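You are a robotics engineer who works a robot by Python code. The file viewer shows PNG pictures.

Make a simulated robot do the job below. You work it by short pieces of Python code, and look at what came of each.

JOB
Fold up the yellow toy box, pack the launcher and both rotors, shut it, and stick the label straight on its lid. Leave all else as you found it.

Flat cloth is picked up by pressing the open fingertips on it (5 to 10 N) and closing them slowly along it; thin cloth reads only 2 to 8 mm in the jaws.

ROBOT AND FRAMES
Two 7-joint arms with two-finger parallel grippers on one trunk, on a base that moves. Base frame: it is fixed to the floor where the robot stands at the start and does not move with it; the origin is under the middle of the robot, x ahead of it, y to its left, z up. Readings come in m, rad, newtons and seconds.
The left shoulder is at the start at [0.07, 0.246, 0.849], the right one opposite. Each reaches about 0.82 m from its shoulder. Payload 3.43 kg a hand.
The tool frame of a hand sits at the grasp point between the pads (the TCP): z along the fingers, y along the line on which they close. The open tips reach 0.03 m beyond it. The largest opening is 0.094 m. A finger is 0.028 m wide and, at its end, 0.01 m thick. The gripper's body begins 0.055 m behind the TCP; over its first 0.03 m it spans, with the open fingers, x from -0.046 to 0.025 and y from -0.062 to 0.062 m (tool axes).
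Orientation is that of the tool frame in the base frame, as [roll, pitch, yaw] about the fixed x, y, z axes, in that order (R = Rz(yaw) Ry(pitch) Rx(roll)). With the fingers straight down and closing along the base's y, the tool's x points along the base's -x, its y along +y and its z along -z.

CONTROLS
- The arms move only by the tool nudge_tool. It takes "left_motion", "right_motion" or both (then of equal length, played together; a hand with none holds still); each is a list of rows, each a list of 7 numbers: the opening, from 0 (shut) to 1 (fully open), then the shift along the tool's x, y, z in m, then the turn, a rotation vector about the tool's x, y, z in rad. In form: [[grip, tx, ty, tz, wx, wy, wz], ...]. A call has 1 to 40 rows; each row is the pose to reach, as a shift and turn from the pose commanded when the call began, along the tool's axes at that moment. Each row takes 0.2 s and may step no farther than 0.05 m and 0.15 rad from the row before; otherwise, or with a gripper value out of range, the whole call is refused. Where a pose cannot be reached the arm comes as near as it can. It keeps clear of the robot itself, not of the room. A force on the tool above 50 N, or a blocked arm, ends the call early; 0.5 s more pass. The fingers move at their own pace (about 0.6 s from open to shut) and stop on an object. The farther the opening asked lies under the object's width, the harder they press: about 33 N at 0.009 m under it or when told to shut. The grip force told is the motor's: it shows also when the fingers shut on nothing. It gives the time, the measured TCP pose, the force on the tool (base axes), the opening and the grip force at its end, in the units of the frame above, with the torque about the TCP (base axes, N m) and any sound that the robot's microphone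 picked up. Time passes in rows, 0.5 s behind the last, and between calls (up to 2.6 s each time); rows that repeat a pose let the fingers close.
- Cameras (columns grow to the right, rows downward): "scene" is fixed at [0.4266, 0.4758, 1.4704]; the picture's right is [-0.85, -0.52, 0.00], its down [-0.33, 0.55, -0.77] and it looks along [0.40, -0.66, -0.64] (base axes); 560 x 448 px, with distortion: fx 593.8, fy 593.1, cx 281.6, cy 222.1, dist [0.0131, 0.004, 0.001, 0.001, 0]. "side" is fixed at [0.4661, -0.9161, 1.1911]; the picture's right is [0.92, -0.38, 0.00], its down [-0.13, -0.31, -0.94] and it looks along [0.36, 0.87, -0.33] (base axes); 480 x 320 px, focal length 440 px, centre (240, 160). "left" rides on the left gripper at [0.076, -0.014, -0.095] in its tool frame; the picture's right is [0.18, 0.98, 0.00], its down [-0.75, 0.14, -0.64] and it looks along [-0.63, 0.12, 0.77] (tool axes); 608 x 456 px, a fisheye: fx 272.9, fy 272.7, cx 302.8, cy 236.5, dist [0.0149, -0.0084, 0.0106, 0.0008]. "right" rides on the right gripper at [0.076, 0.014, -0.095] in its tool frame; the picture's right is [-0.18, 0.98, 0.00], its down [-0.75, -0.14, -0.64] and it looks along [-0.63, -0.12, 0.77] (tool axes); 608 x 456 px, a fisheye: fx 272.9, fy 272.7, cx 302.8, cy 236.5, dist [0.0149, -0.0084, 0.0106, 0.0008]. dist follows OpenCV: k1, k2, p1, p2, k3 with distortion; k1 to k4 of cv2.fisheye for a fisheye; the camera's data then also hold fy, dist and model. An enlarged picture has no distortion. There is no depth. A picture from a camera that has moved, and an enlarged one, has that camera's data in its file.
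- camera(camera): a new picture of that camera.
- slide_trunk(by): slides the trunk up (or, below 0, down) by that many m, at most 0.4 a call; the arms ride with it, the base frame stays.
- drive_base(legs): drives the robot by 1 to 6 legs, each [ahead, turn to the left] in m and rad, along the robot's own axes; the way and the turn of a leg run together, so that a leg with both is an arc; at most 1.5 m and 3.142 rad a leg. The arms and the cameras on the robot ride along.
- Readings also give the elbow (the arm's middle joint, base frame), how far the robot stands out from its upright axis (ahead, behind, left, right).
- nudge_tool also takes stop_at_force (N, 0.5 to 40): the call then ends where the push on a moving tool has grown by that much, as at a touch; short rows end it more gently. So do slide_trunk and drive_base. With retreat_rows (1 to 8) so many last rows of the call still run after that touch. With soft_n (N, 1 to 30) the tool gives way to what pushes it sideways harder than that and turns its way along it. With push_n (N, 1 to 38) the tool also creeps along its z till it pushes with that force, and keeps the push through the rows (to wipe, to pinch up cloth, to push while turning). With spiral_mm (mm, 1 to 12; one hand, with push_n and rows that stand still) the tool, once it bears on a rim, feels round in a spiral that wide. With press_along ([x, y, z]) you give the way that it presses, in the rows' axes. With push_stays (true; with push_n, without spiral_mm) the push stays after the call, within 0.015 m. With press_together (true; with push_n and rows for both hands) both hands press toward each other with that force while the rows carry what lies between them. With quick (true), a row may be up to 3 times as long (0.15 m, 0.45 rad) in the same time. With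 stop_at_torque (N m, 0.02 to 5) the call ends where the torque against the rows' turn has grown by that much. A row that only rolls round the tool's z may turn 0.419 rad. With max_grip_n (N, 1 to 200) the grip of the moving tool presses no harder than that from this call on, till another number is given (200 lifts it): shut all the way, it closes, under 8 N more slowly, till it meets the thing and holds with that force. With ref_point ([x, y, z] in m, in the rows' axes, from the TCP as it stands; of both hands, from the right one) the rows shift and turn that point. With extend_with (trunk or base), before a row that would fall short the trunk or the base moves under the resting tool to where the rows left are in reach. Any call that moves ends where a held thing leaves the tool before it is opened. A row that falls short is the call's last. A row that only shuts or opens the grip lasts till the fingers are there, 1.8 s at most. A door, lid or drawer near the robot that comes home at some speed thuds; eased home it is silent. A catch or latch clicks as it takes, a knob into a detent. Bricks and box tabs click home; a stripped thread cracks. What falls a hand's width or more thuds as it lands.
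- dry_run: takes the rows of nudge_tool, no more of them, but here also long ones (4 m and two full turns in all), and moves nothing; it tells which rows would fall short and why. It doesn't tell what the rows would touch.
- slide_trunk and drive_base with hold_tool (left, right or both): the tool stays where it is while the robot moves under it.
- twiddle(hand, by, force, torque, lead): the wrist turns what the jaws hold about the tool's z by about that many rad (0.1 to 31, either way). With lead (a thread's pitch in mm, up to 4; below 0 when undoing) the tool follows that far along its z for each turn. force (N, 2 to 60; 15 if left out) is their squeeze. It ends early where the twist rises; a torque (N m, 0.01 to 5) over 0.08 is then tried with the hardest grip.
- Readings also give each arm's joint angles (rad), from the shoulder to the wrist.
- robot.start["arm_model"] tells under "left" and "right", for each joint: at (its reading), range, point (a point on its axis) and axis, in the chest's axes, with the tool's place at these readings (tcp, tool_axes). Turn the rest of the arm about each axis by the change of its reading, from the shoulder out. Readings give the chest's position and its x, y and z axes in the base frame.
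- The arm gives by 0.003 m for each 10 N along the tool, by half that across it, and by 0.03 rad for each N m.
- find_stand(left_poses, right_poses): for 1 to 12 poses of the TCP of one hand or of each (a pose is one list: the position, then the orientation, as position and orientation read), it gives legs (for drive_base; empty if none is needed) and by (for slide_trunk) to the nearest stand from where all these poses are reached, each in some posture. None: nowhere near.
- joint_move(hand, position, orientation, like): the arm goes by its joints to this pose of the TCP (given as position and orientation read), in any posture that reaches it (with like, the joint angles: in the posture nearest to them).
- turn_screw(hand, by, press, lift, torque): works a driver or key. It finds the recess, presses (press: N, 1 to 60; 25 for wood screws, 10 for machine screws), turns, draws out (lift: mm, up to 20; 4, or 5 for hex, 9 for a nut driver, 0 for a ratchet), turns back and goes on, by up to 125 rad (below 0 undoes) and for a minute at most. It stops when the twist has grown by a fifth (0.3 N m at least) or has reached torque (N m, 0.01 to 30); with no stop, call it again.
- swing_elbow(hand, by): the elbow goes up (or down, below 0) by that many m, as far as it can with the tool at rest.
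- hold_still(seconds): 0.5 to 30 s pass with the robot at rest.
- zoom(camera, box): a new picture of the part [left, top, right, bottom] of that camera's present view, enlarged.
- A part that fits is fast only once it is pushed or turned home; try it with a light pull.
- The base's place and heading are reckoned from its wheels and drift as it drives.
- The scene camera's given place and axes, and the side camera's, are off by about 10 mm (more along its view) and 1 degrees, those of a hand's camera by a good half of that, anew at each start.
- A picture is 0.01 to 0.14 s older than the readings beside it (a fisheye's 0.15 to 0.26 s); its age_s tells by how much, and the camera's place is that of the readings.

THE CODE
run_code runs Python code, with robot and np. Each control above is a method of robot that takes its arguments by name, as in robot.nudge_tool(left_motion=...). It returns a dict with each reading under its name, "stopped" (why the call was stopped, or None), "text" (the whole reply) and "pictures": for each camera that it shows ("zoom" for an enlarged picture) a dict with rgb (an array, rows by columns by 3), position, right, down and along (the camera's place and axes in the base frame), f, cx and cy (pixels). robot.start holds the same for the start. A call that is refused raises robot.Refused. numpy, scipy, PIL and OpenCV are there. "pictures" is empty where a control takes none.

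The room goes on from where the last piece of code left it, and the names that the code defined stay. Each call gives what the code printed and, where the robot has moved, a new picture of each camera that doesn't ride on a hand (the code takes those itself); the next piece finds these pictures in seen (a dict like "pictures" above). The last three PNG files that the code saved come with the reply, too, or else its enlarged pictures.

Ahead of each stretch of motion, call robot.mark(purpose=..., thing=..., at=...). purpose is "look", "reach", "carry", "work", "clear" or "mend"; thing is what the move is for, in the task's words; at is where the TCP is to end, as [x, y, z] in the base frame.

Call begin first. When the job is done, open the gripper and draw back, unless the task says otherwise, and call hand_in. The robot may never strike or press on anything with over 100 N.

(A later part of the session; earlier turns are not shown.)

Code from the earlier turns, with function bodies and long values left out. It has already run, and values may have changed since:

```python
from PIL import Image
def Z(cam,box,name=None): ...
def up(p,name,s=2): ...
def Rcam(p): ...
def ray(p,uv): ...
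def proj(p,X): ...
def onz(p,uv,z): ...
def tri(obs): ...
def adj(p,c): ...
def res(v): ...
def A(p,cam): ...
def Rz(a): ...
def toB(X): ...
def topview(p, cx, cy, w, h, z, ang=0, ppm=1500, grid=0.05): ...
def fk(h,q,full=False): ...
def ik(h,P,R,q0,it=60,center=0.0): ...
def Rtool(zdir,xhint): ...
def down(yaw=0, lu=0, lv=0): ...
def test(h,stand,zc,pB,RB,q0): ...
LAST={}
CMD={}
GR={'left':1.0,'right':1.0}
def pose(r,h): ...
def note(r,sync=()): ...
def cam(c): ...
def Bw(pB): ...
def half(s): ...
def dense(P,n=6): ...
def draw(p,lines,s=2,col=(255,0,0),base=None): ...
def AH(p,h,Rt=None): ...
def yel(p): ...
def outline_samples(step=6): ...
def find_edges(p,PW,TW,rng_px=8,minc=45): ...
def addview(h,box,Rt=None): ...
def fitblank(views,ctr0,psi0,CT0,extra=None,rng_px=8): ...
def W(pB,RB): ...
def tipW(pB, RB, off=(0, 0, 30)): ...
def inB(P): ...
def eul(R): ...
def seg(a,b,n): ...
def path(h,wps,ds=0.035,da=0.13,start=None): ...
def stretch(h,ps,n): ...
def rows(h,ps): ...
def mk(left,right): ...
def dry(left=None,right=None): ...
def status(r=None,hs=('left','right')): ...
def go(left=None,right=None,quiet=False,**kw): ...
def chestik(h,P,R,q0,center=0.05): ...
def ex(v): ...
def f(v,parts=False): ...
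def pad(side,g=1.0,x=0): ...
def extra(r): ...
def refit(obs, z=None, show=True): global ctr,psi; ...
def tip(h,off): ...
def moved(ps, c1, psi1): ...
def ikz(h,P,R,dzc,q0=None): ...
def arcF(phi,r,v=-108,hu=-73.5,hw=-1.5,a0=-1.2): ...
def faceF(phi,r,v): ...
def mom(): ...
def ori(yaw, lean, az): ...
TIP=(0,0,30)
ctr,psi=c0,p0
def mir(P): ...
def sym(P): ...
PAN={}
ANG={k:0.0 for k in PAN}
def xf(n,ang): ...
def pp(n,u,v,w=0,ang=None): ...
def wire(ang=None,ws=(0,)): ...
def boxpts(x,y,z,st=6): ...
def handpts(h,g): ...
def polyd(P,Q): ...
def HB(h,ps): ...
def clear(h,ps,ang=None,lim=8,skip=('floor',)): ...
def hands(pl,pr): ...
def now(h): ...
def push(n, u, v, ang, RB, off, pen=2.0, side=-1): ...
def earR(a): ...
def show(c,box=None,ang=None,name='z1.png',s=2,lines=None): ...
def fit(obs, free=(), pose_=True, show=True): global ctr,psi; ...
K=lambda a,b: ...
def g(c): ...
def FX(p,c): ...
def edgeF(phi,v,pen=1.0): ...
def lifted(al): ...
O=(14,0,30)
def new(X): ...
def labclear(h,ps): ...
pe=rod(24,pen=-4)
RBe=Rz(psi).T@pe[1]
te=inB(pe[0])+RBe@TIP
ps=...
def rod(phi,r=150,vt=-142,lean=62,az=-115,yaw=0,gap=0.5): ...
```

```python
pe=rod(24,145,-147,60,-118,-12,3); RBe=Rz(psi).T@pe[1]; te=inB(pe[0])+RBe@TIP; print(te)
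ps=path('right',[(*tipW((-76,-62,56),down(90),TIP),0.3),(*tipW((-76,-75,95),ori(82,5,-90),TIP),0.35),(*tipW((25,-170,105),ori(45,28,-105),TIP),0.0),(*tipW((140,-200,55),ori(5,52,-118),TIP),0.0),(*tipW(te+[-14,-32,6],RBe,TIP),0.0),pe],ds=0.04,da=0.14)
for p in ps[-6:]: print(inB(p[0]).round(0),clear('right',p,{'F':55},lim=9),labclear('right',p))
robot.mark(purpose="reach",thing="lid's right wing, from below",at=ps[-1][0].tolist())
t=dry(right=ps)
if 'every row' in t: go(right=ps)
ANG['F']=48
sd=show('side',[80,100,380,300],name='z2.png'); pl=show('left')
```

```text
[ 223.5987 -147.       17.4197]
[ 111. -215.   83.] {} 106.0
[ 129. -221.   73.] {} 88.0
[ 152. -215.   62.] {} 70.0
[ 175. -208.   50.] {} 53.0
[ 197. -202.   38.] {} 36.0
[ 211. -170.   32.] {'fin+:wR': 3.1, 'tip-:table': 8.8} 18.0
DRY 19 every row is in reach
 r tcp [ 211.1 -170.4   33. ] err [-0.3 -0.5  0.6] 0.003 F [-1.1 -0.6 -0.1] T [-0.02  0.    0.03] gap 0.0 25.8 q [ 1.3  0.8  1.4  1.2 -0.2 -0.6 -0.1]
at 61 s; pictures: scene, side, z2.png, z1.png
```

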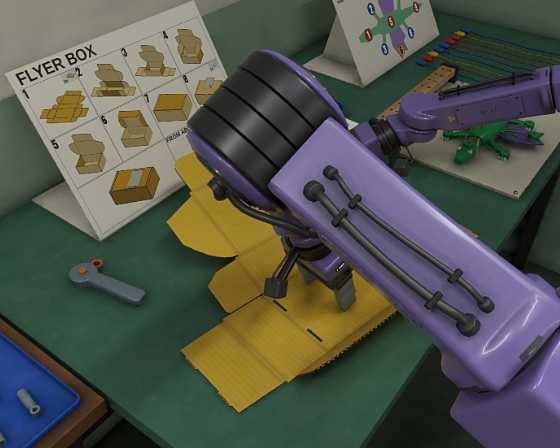

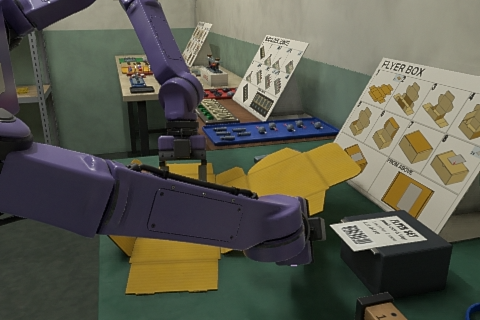

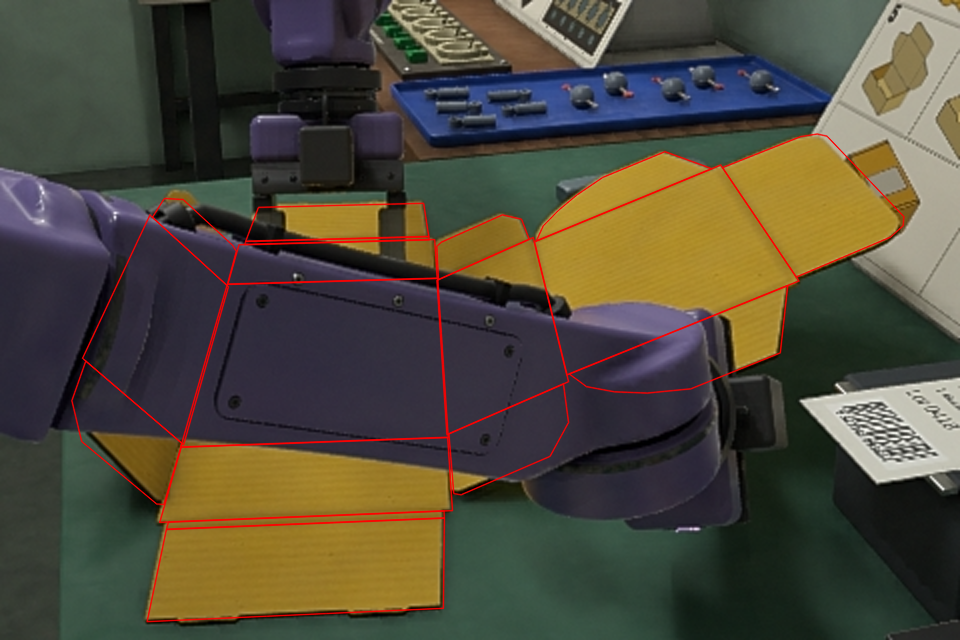

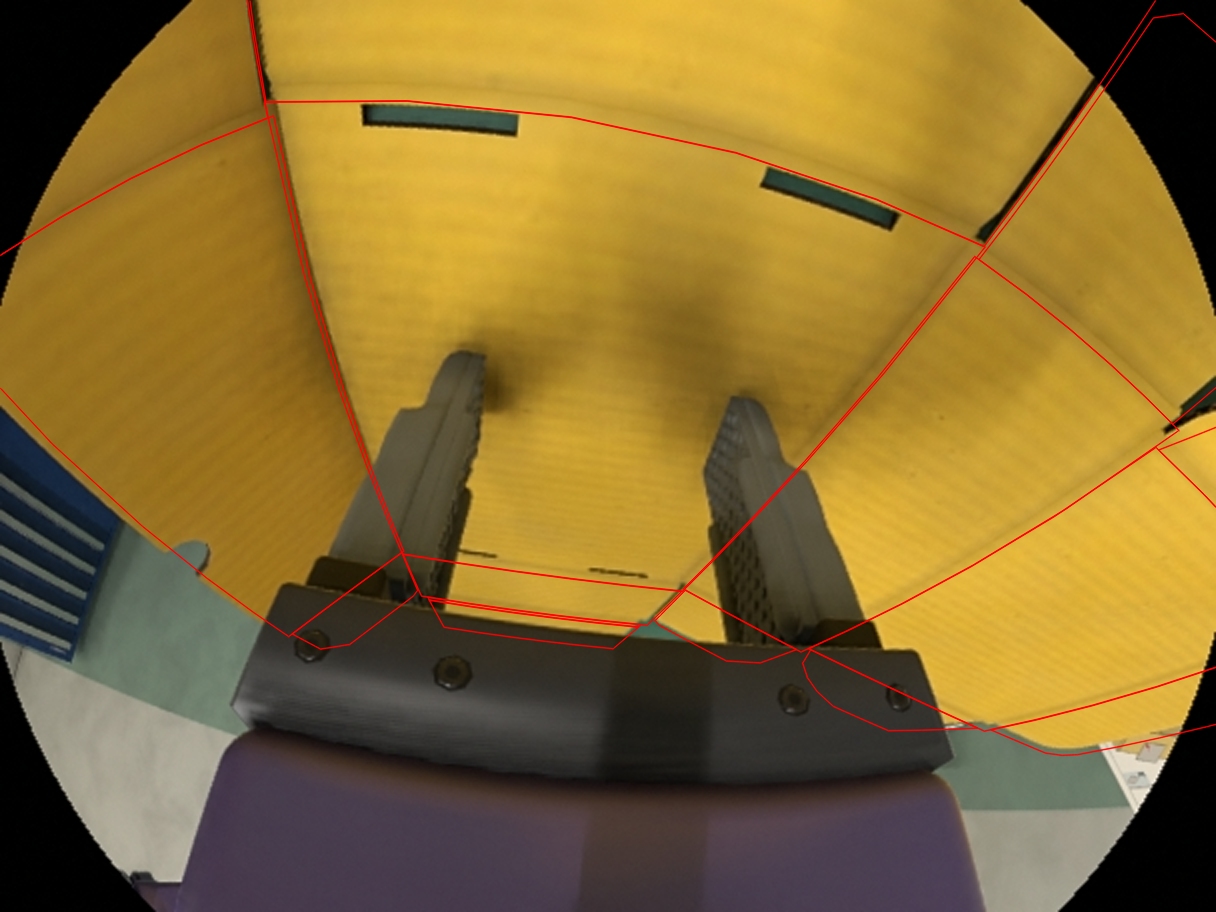

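```python
ANG['F']=49.5
RH=down(-90,0,15)
pl_=path('left',[(*tipW((8,50,14),RH,O),0.69),(*tipW((0,195,16),RH,O),1.0),(*tipW((0,212,5),RH,O),1.0)],ds=0.04)
pl_+=path('left',[tipW((0,212,-8),RH,O)],ds=0.004,start=pl_[-1])
for b in(90,130,160,170): print(b,clear('left',pl_[-1],{'B':b},lim=25,skip=('floor','iL','bL','oL')))
robot.mark(purpose="reach",thing="left side panel (hold the blank down)",at=pl_[-1][0].tolist())
t=dry(pl_)
if 'every row' in t: go(pl_)
phis=[27,32,38,45,53,61,69,77,85,93,101,109,117,125,133,141]
pr_=[rod(a,np.interp(a,[24,60,120],[145,142,135]),np.interp(a,[24,60,100],[-147,-135,-130]),np.interp(a,[24,100,141],[60,62,45]),np.interp(a,[24,70,100],[-118,-100,-90]),np.interp(a,[24,100],[-12,0]),-1) for a in phis]
for a,p in zip(phis,pr_): print(a,inB(p[0]+p[1]@TIP/1000).round(0),clear('right',p,{'B':a,'lid':0},lim=3),labclear('right',p),ikz('right',p[0],p[1],0)[0][3:])
t=dry(right=pr_)
```

```text
90 {'tip-:eFL': 21.4, 'tip+:eBL': 18.4, 'fin+:eBL': 16.1, 'tip+:table': -5.0}
130 {'tip-:eFL': 21.4, 'tip+:eBL': 13.2, 'fin+:eBL': 12.8, 'block:wL': 13.3, 'tip+:table': -5.0}
160 {'tip-:eFL': 21.4, 'tip+:eBL': 10.5, 'fin+:eBL': 16.8, 'tip+:table': -5.0}
170 {'tip-:eFL': 21.4, 'tip+:eBL': 10.0, 'fin+:eBL': 20.7, 'tip-:wL': 24.7, 'fin-:wL': 22.1, 'tip+:table': -5.0}
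DRY 10 every row is in reach
 l tcp [ -1.4 205.4  33.6] err [-1.4 -0.9  9. ] 0.008 F [-2.1  1.3 26.4] T [0.19 0.12 0.02] gap 0.0937 0.0 q [2.2 0.5 0.4 1.9 2.3 0.6 1.8]
27 [ 220. -146.   29.] {'fin+:wR': 0.1} 20.0 [ 1.22 -0.17 -0.62 -0.08]
32 [ 217. -144.   40.] {'fin+:wR': 0.0} 24.0 [ 1.23 -0.16 -0.66 -0.05]
38 [ 214. -142.   52.] {'fin+:wR': 0.1} 31.0 [ 1.23 -0.15 -0.72 -0.01]
45 [ 206. -140.   69.] {'fin+:wR': 0.0} 38.0 [ 1.26 -0.14 -0.77  0.04]
53 [ 193. -137.   87.] {'fin+:wR': 0.0} 48.0 [ 1.31 -0.14 -0.82  0.1 ]
61 [ 176. -135.  104.] {'fin+:wR': 0.0} 65.0 [ 1.37 -0.13 -0.87  0.15]
69 [ 156. -134.  118.] {'fin+:wR': 0.0} 84.0 [ 1.44 -0.12 -0.91  0.19]
77 [ 134. -133.  128.] {'fin+:wR': 0.0} 105.0 [ 1.52 -0.13 -0.93  0.23]
85 [ 109. -132.  135.] {'fin+:wR': 0.0, 'fin-:wR': 0.9} 126.0 [ 1.6  -0.14 -0.95  0.26]
93 [  85. -131.  137.] {'tip+:wR': 2.8, 'fin+:wR': 0.0, 'tip-:wR': 2.3, 'fin-:wR': 0.0} 146.0 [ 1.68 -0.15 -0.97  0.29]
101 [  64. -130.  137.] {'tip+:wR': 2.5, 'fin+:wR': 1.5, 'tip-:wR': 0.8, 'fin-:wR': 0.0} 161.0 [ 1.73 -0.16 -0.98  0.3 ]
109 [  45. -130.  133.] {'tip+:wR': 2.2, 'tip-:wR': 0.0, 'fin-:wR': 0.0} 178.0 [ 1.83 -0.26 -0.93  0.37]
117 [  27. -130.  127.] {'tip+:wR': 2.7, 'tip-:wR': 0.0, 'fin-:wR': 0.2} 193.0 [ 1.91 -0.35 -0.89  0.44]
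125 [   9. -130.  119.] {'tip-:wR': 0.0, 'fin-:wR': 2.1} 207.0 [ 1.99 -0.46 -0.86  0.51]
133 [  -7. -130.  108.] {'tip-:wR': 0.0} 220.0 [ 2.06 -0.56 -0.82  0.59]
141 [ -22. -130.   95.] {'tip-:wR': 0.0} 231.0 [ 2.11 -0.67 -0.78  0.66]
DRY 16 every row is in reach
at 63 s; pictures: scene, side
```

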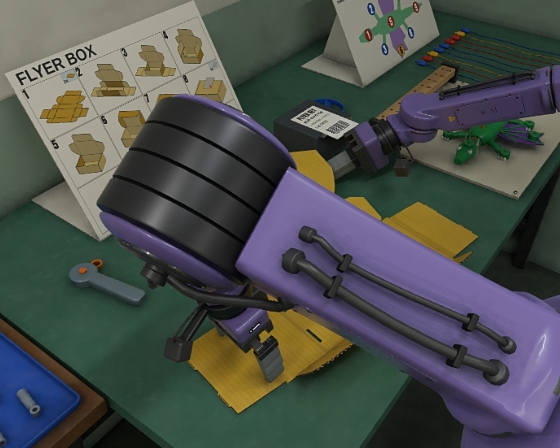

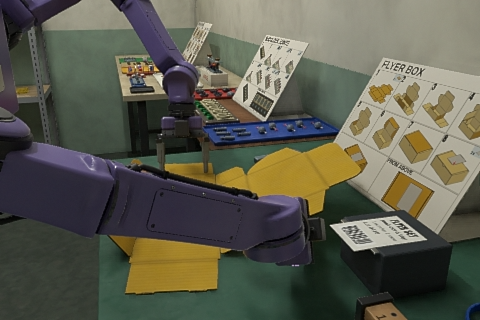

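```python
robot.mark(purpose="work",thing="fold the back wall up and over",at=pr_[-1][0].tolist())
go(right=pr_[:9]); status(hs=['left'])
ANG['B']=85;ANG['lid']=0
sd=show('side',[80,40,400,300],name='z2.png'); pl=show('left')
```

```text
r tcp [ 107.  -159.7  148.2] err [ 0.2 -1.5 -1. ] 0.009 F [ 2.2 -0.   0.5] T [-0.02 -0.03 -0.06] gap 0.0 25.7 q [ 1.6  1.1  1.3  1.6 -0.2 -0.9  0.3]
 l tcp [ -1.4 205.3  33.6] err [-1.4 -1.   9. ] 0.01 F [-2.8  1.  25.9] T [ 0.17  0.05 -0.07] gap 0.0937 0.0 q [2.2 0.5 0.4 1.9 2.3 0.6 1.8]
at 65 s; pictures: scene, side, z2.png, z1.png
```

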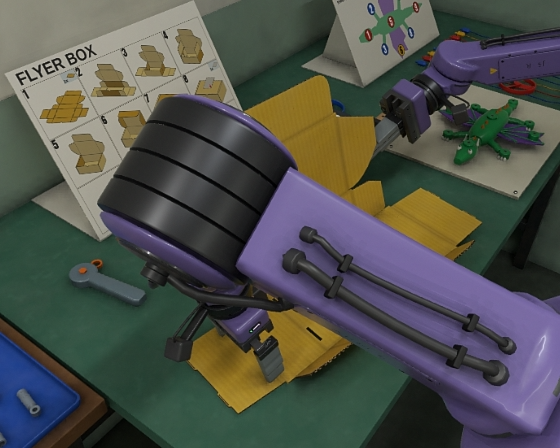

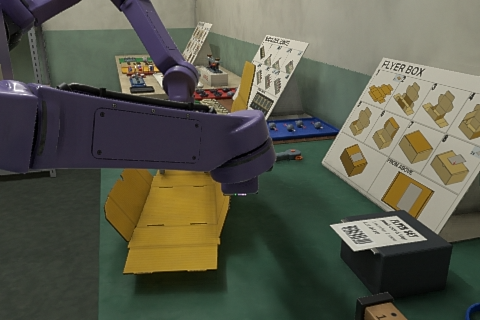

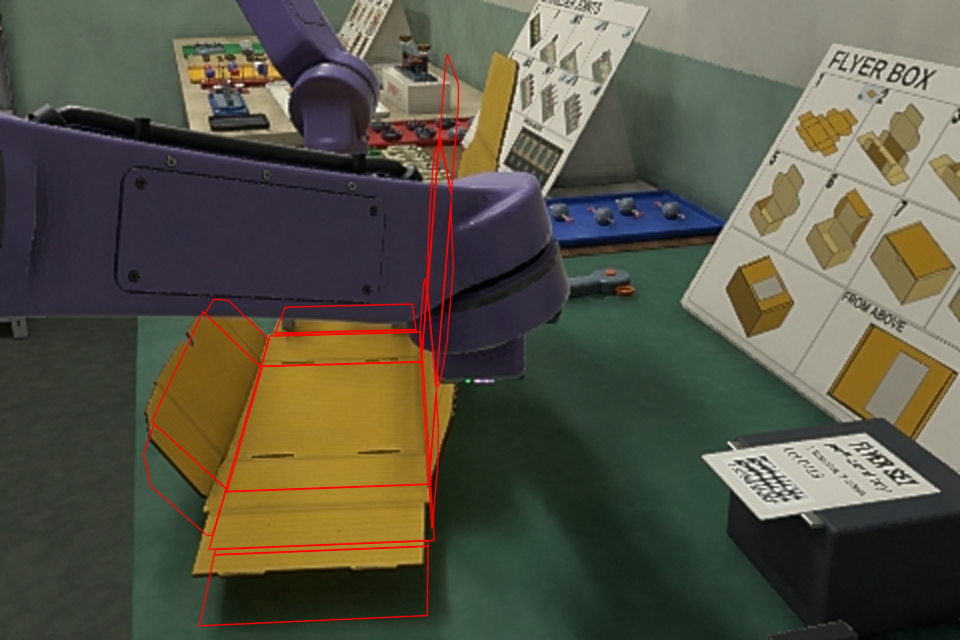

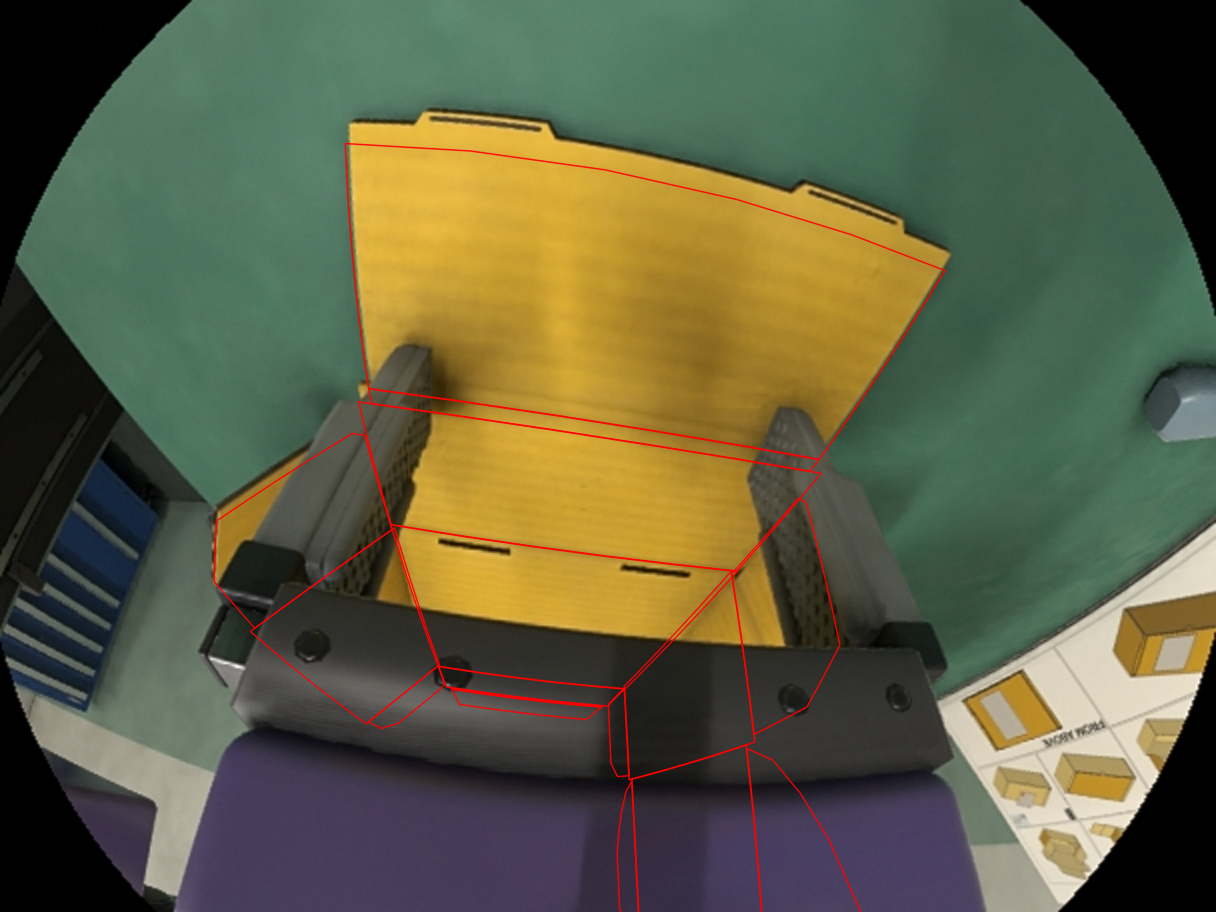

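```python
go(right=pr_[9:]); status(hs=['left'])
ANG['B']=135
sd=show('side',[40,60,300,300],name='z2.png'); pr=show('right')
```

```text
r tcp [ -21.  -151.9  115.5] err [ 1.3 -0.7 -0.7] 0.008 F [ 2.1 -0.5  0.8] T [ 0.01 -0.04 -0.06] gap 0.0 26.1 q [ 1.8  1.3  1.1  2.1 -0.8 -0.8  0.8]
 l tcp [ -1.4 205.3  33.6] err [-1.4 -1.   9. ] 0.01 F [-3.2  1.1 26.5] T [ 0.16  0.08 -0.05] gap 0.0937 0.2 q [2.2 0.5 0.4 1.9 2.3 0.6 1.8]
at 67 s; pictures: scene, side, z2.png, z1.png
```

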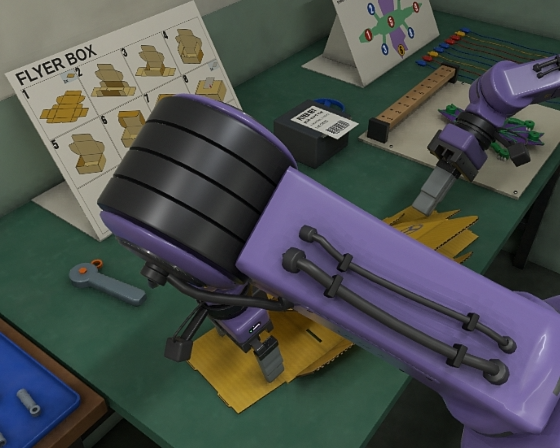

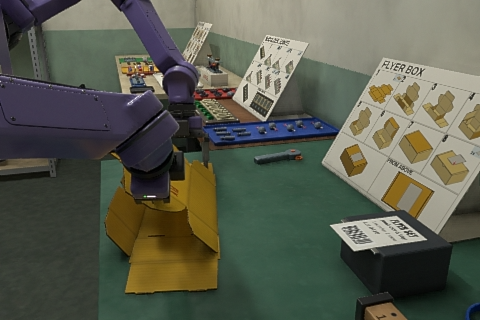

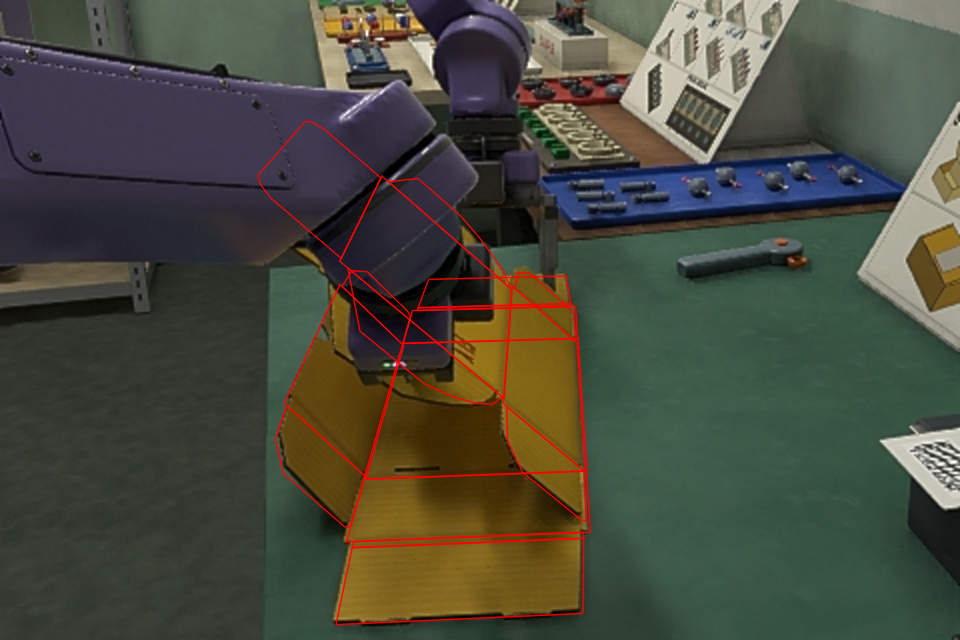

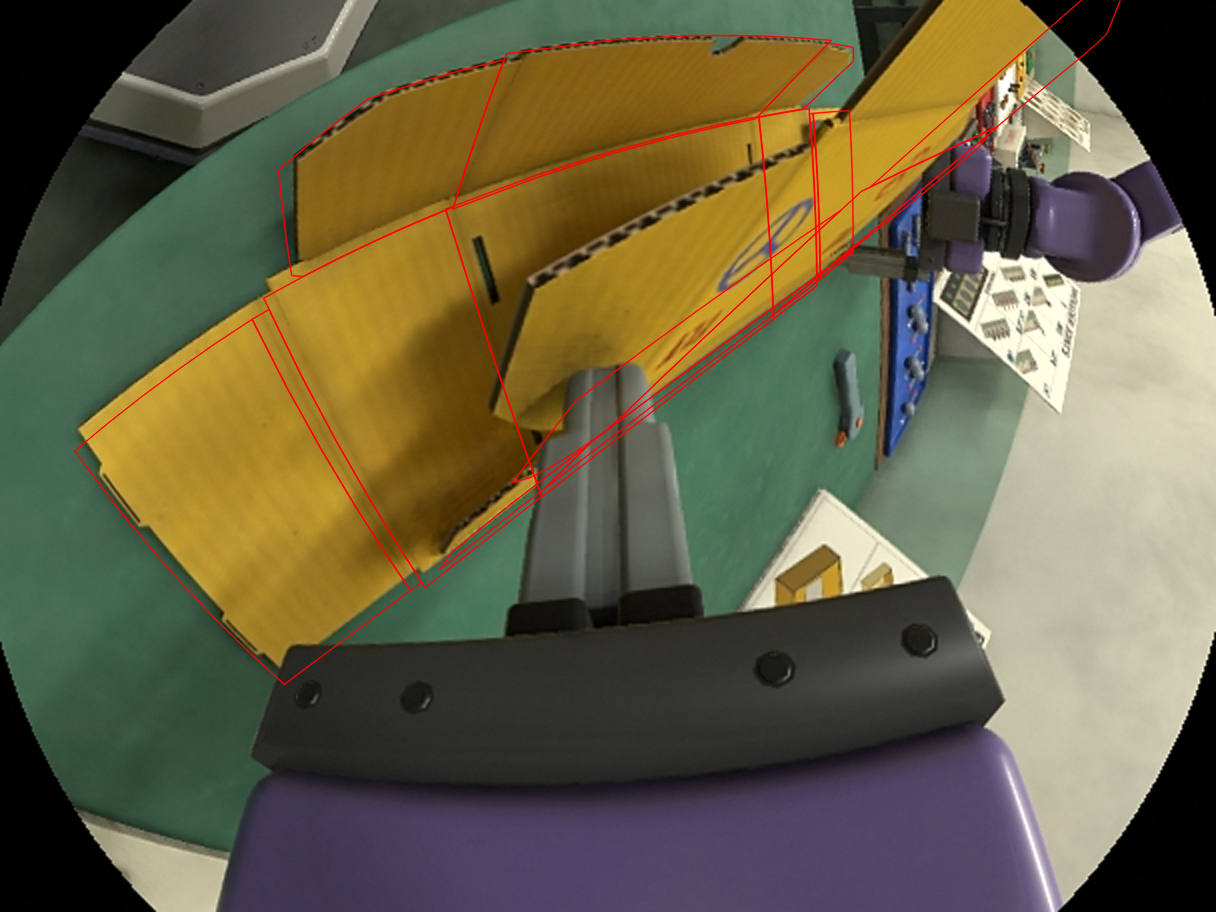

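```python
def onface(h,n,u,v,ang,RB,g=0.0,pen=1.0,side=-1,parts=('tip+','tip-'),off=TIP):
    a={**ANG,**ang}; nrm=xf(n,a)[0]@[0,0,side]; p=pp(n,u,v,-3 if side<0 else 0,a)
    hp=handpts(h,g); X=(np.vstack([hp[k] for k in parts])-off)@RB.T
    return (*tipW(p-nrm*((X@nrm).min()+pen),RB,off),g)
seq=[(146,125,-122,42),(151,110,-108,38),(156,92,-95,33),(160,76,-88,28),(164,64,-85,25),(168,60,-85,25),(171,60,-85,25),(174,60,-85,25)]
ps=[onface('right','B',73.3+r_,v_,{'B':a},ori(0,l,-90)) for a,r_,v_,l in seq]
for (a,*_),p in zip(seq,ps): print(a,inB(p[0]+p[1]@TIP/1000).round(0),clear('right',p,{'B':a},lim=3))
t=dry(right=ps)
if 'every row' in t:
    go(right=ps[:5]); 
    r=go(right=ps[5:],stop_at_force=12)
print(tip('right',TIP))
ANG['B']=170
sd=show('side',[40,120,260,300],name='z2.png'); pr=show('right')
```

```text
146 [ -23. -122.   80.] {'tip-:wR': 0.0}
151 [ -17. -108.   63.] {'tip-:wR': 0.0}
156 [ -6. -95.  46.] {'tip-:lid': 0.7, 'tip-:wR': 0.0}
160 [  5. -88.  34.] {'tip-:lid': 0.0, 'tip-:wR': 2.8}
164 [ 14. -85.  24.] {'tip-:B': 0.0, 'tip-:lid': 0.0}
168 [ 16. -85.  18.] {'tip-:B': 0.0, 'tip-:lid': 1.3}
171 [ 15. -85.  15.] {'tip-:B': 0.0, 'tip-:lid': 1.0}
174 [ 14. -85.  11.] {'tip-:B': 0.0, 'tip-:lid': 0.8}
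DRY 8 every row is in reach
 r tcp [  11.5 -106.7   62. ] err [-2.6 -9.  10.6] 0.022 F [ -8.2 -30.1  27.5] T [-0.26  0.59  0.54] gap 0.0 25.8 q [ 1.8  0.8  1.   1.9 -1.  -0.9  1.1]
 >> stopped in row 3 (right hand): the force on the tool changed by as much as was asked; the commanded pose now lies on the row's line, as far along as the tool got | 
 r tcp [  17.6 -106.1   54. ] err [0. 0. 0.] 0.0 F [-0.1 -2.5  1.4] T [0.01 0.03 0.04] gap 0.0 25.7 q [ 1.8  0.8  1.   1.9 -1.  -0.9  1.1]
[ 17.0431 -93.5977  26.7154]
at 70 s; pictures: scene, side, z2.png, z1.png
```

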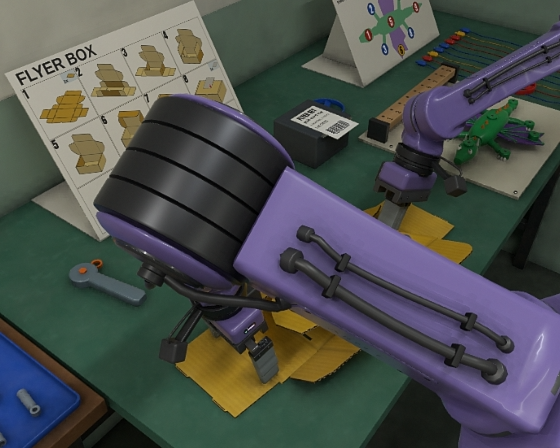

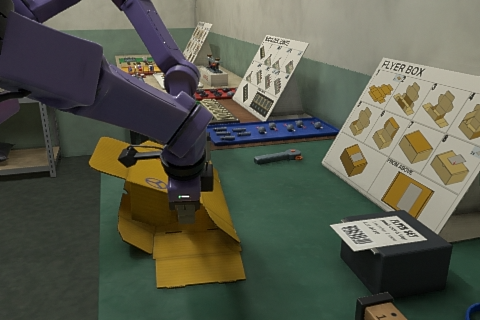

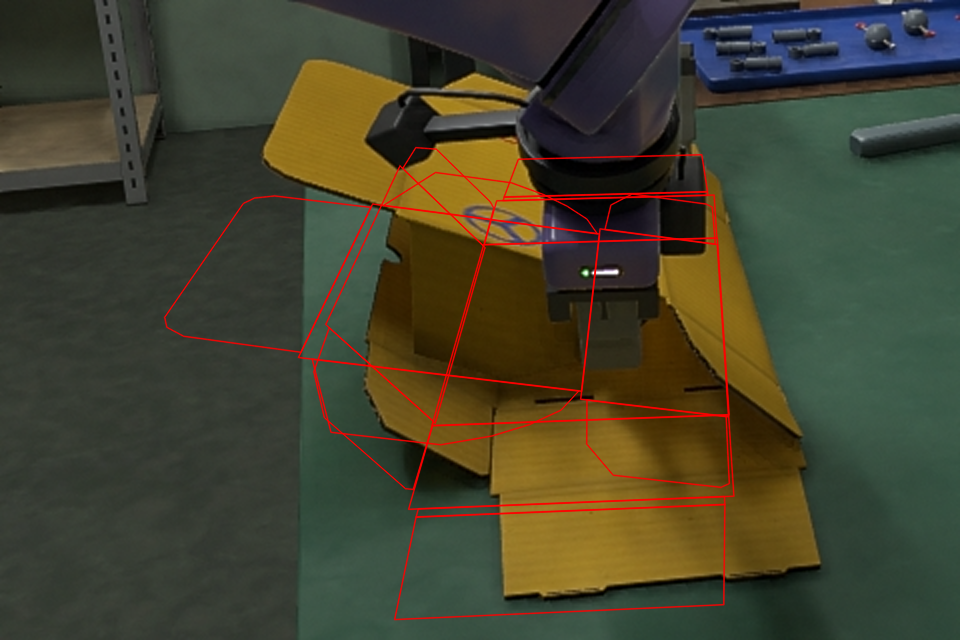

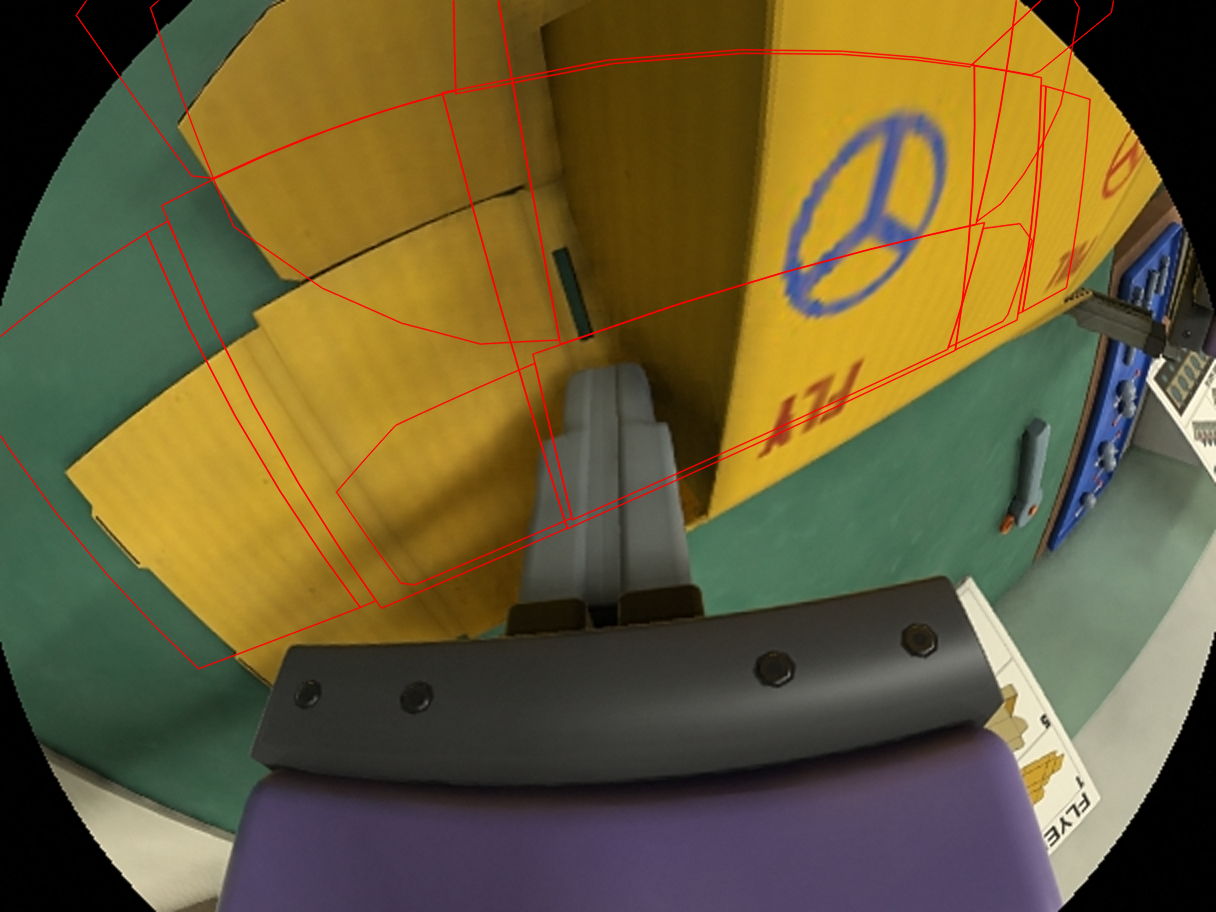

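```python
ANG.update(B=135,lid=5,wR=90)
fit([(sd,'iR',K(-65.3,-263.2),(504,596)),(sd,'iR',K(65.3,-263.2),(820,565)),(sd,'oR',K(-72.2,-185),(491,494)),(sd,'oR',K(72.2,-185),(805,466)),(sd,'floor',K(-37.4,-103.3),(563,401)),(sd,'eFR',K(-127.7,-173),(384,429)),(sd,'wR',K(255,-164),(414,352)),(sd,'lid',K(283.5,-99.7),(393,211)),(sd,'eBR',K(127.7,-173),(728,386)),
 (pr,'iR',K(-65.3,-263.2),(66,472)),(pr,'oR',K(-72.2,-185),(254,314)),(pr,'floor',K(-37.4,-103.3),(573,293)),(pr,'floor',K(-73,-107.8),(523,187)),(pr,'eFR',K(-127.7,-173),(179,126)),(pr,'wR',K(255,-164)+(-3,),(541,27)),(pr,'lid',K(147.5,-100)+(-3,),(709,517))],['F','B','lid','wR'])
print(ctr,np.degrees(psi)); status(); print(tip('right',TIP),clear('right',now('right')))
Image.fromarray(draw(sd,wire())).save('z1.png'); Image.fromarray(draw(pr,wire())).save('z2.png'); pl=show('left',name='z3.png')
```

```text
shift [17.8 17.8  0. ] turn 5.37 {'F': 33.9, 'B': 137.0, 'lid': 19.4, 'wR': 88.0} res(mm) [ 1.2 -0.4  1.  -0.7  0.4 -0.7  0.5 -0.8  0.6 -1.2  0.5 -0.3  2.4 -2.4  6.6  3.8 -7.8  3.9 -0.3  0.8 -1.  -0.3  1.1 -0.8 -0.4 -2.9 -1.6 -0.8 -0.8 -0.2  1.6
  1.3]
[ 0.6808 -0.1377  0.8028] -12.826177295149247
 l tcp [  1.4 194.9  32.5] err [1.5 5.6 7.9] 0.027 F [-0.1  2.1  5. ] T [ 0.12 -0.07  0.1 ] gap 0.0935 0.1 q [2.2 0.5 0.3 1.9 2.3 0.6 1.8]
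 r tcp [ -11.8 -123.3   54. ] err [0. 0. 0.] 0.0 F [-0.4 -2.4  1.4] T [0.02 0.02 0.04] gap 0.0 25.7 q [ 1.8  0.8  1.   1.9 -1.  -0.9  1.1]
[ -11.1437 -110.8303   26.7154] {'fin+:lid': 7.1, 'tip+:wR': 0.0, 'fin+:wR': 2.6, 'tip-:wR': 6.4}
at 70 s; pictures: z1.png, z2.png, z3.png
```

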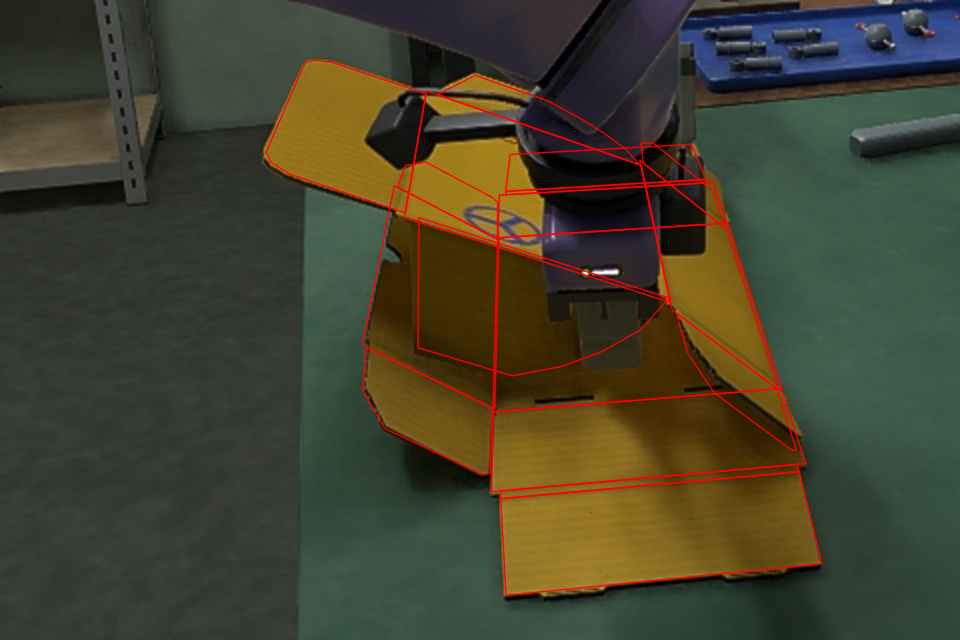

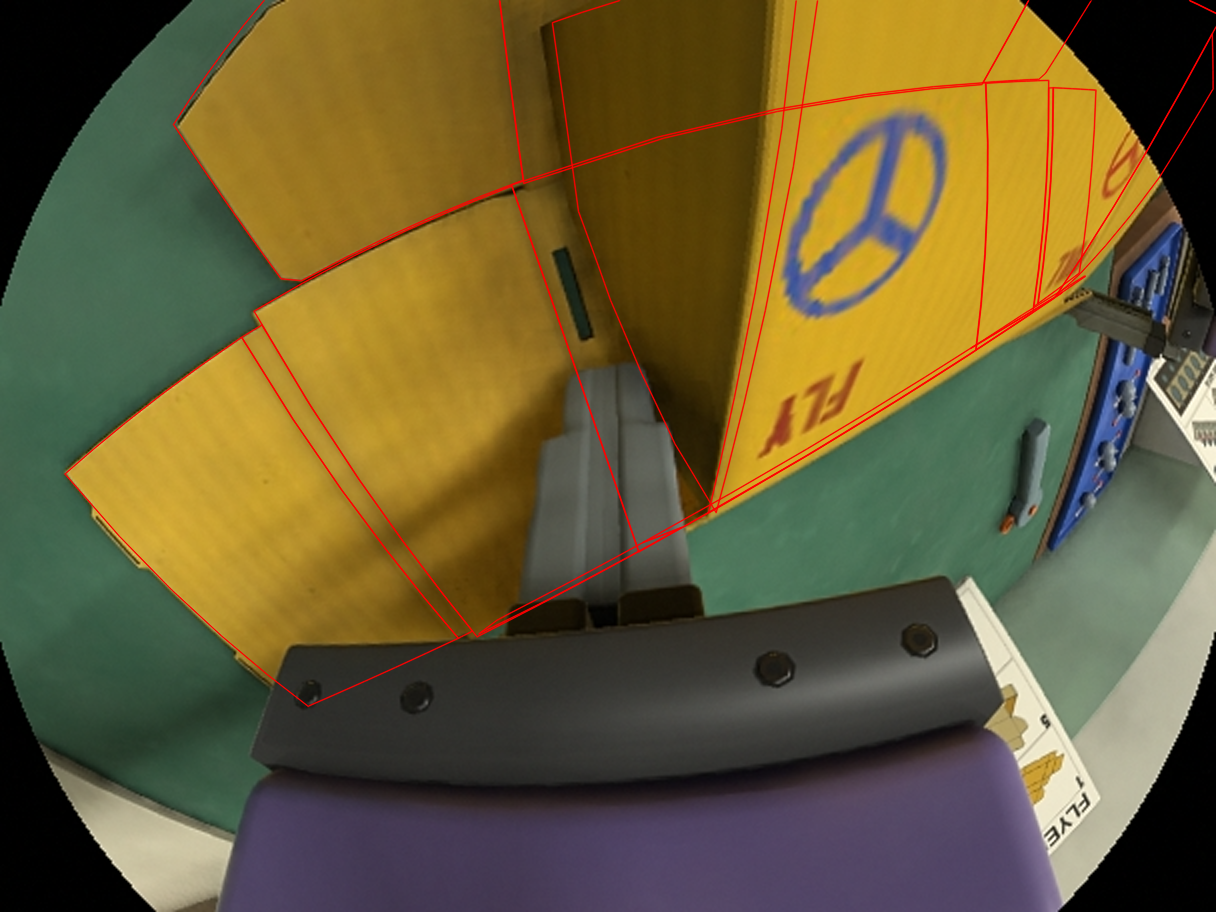

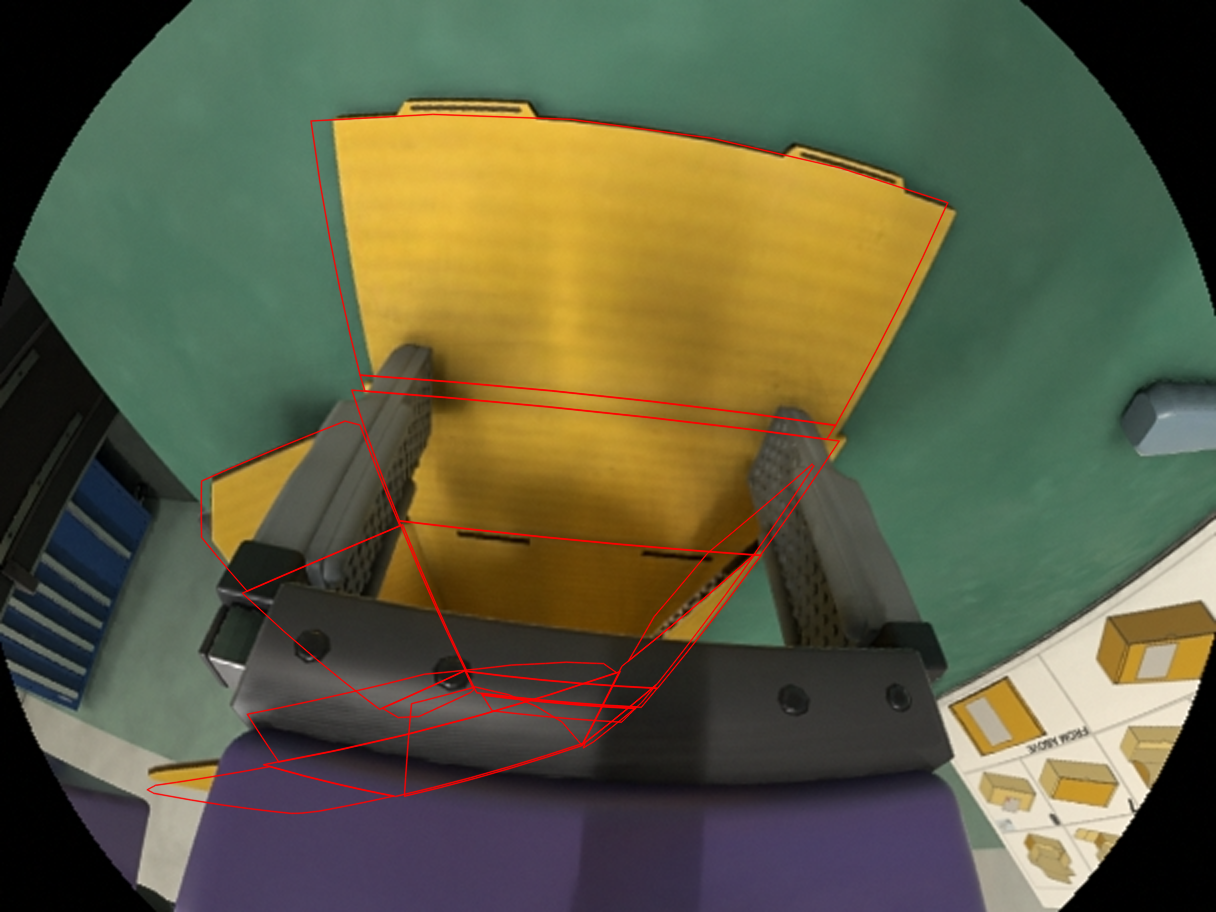

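```python
def go(left=None,right=None,quiet=False,**kw):
    ps,k=mk(left,right); r=robot.nudge_tool(**k,**kw); note(r)
    for h,p in ps.items():
        GR[h]=p[-1][2]
        CMD[h]=pose(r,h) if ('push_n' in kw or 'soft_n' in kw) else (p[-1][0],p[-1][1])
    if r['stopped']:
        for h in CMD: CMD[h]=pose(r,h)
    extra(r)
    if not quiet: status()
    return r
CMD['left']=pose(LAST,'left'); P,R=CMD['left']
robot.mark(purpose="mend",thing="hold the blank and free the lid",at=Bw((-20,-200,90)).tolist())
go(path('left',[(P+[0,0,-0.0065],R,1.0)],ds=0.004))
ps=path('right',[(*tipW((-12,-135,32),ori(0,36,-90),TIP),0.0),(*tipW((-18,-178,50),ori(0,42,-90),TIP),0.0),(*tipW((-40,-195,75),ori(10,38,-100),TIP),0.0)],ds=0.015)
t=dry(right=ps)
if 'every row' in t: go(right=ps)
ANG.update(B=55,lid=5,wR=40,F=49.5)
sd=show('side',[80,60,380,300],name='z2.png'); pr=show('right')
```

```text
l tcp [  1.4 194.7  32.2] err [-0.1 -0.2  6.2] 0.002 F [-0.7  3.9 23.1] T [0.25 0.12 0.1 ] gap 0.0935 0.0 q [2.2 0.5 0.3 1.9 2.3 0.6 1.8]
 r tcp [ -12.7 -123.1   54.4] err [-1.   0.2  0.4] 0.01 F [ 0.8 -1.6  1.9] T [0.01 0.02 0.  ] gap 0.0 26.1 q [ 1.8  0.8  1.   1.9 -1.  -0.9  1.1]
DRY 9 every row is in reach
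 l tcp [  1.4 194.7  32.1] err [-0.1 -0.2  6.1] 0.002 F [-0.9  3.5 23.8] T [0.26 0.1  0.13] gap 0.0935 0.1 q [2.2 0.5 0.3 1.9 2.3 0.6 1.8]
 r tcp [ -44.  -211.7   97.8] err [-0.8  1.5 -0.8] 0.01 F [-0.5  0.4 -0.6] T [ 0.   -0.01  0.04] gap 0.0 25.9 q [ 1.8  1.3  1.1  2.1 -0.9 -0.9  0.5]
at 73 s; pictures: scene, side, z2.png, z1.png
```

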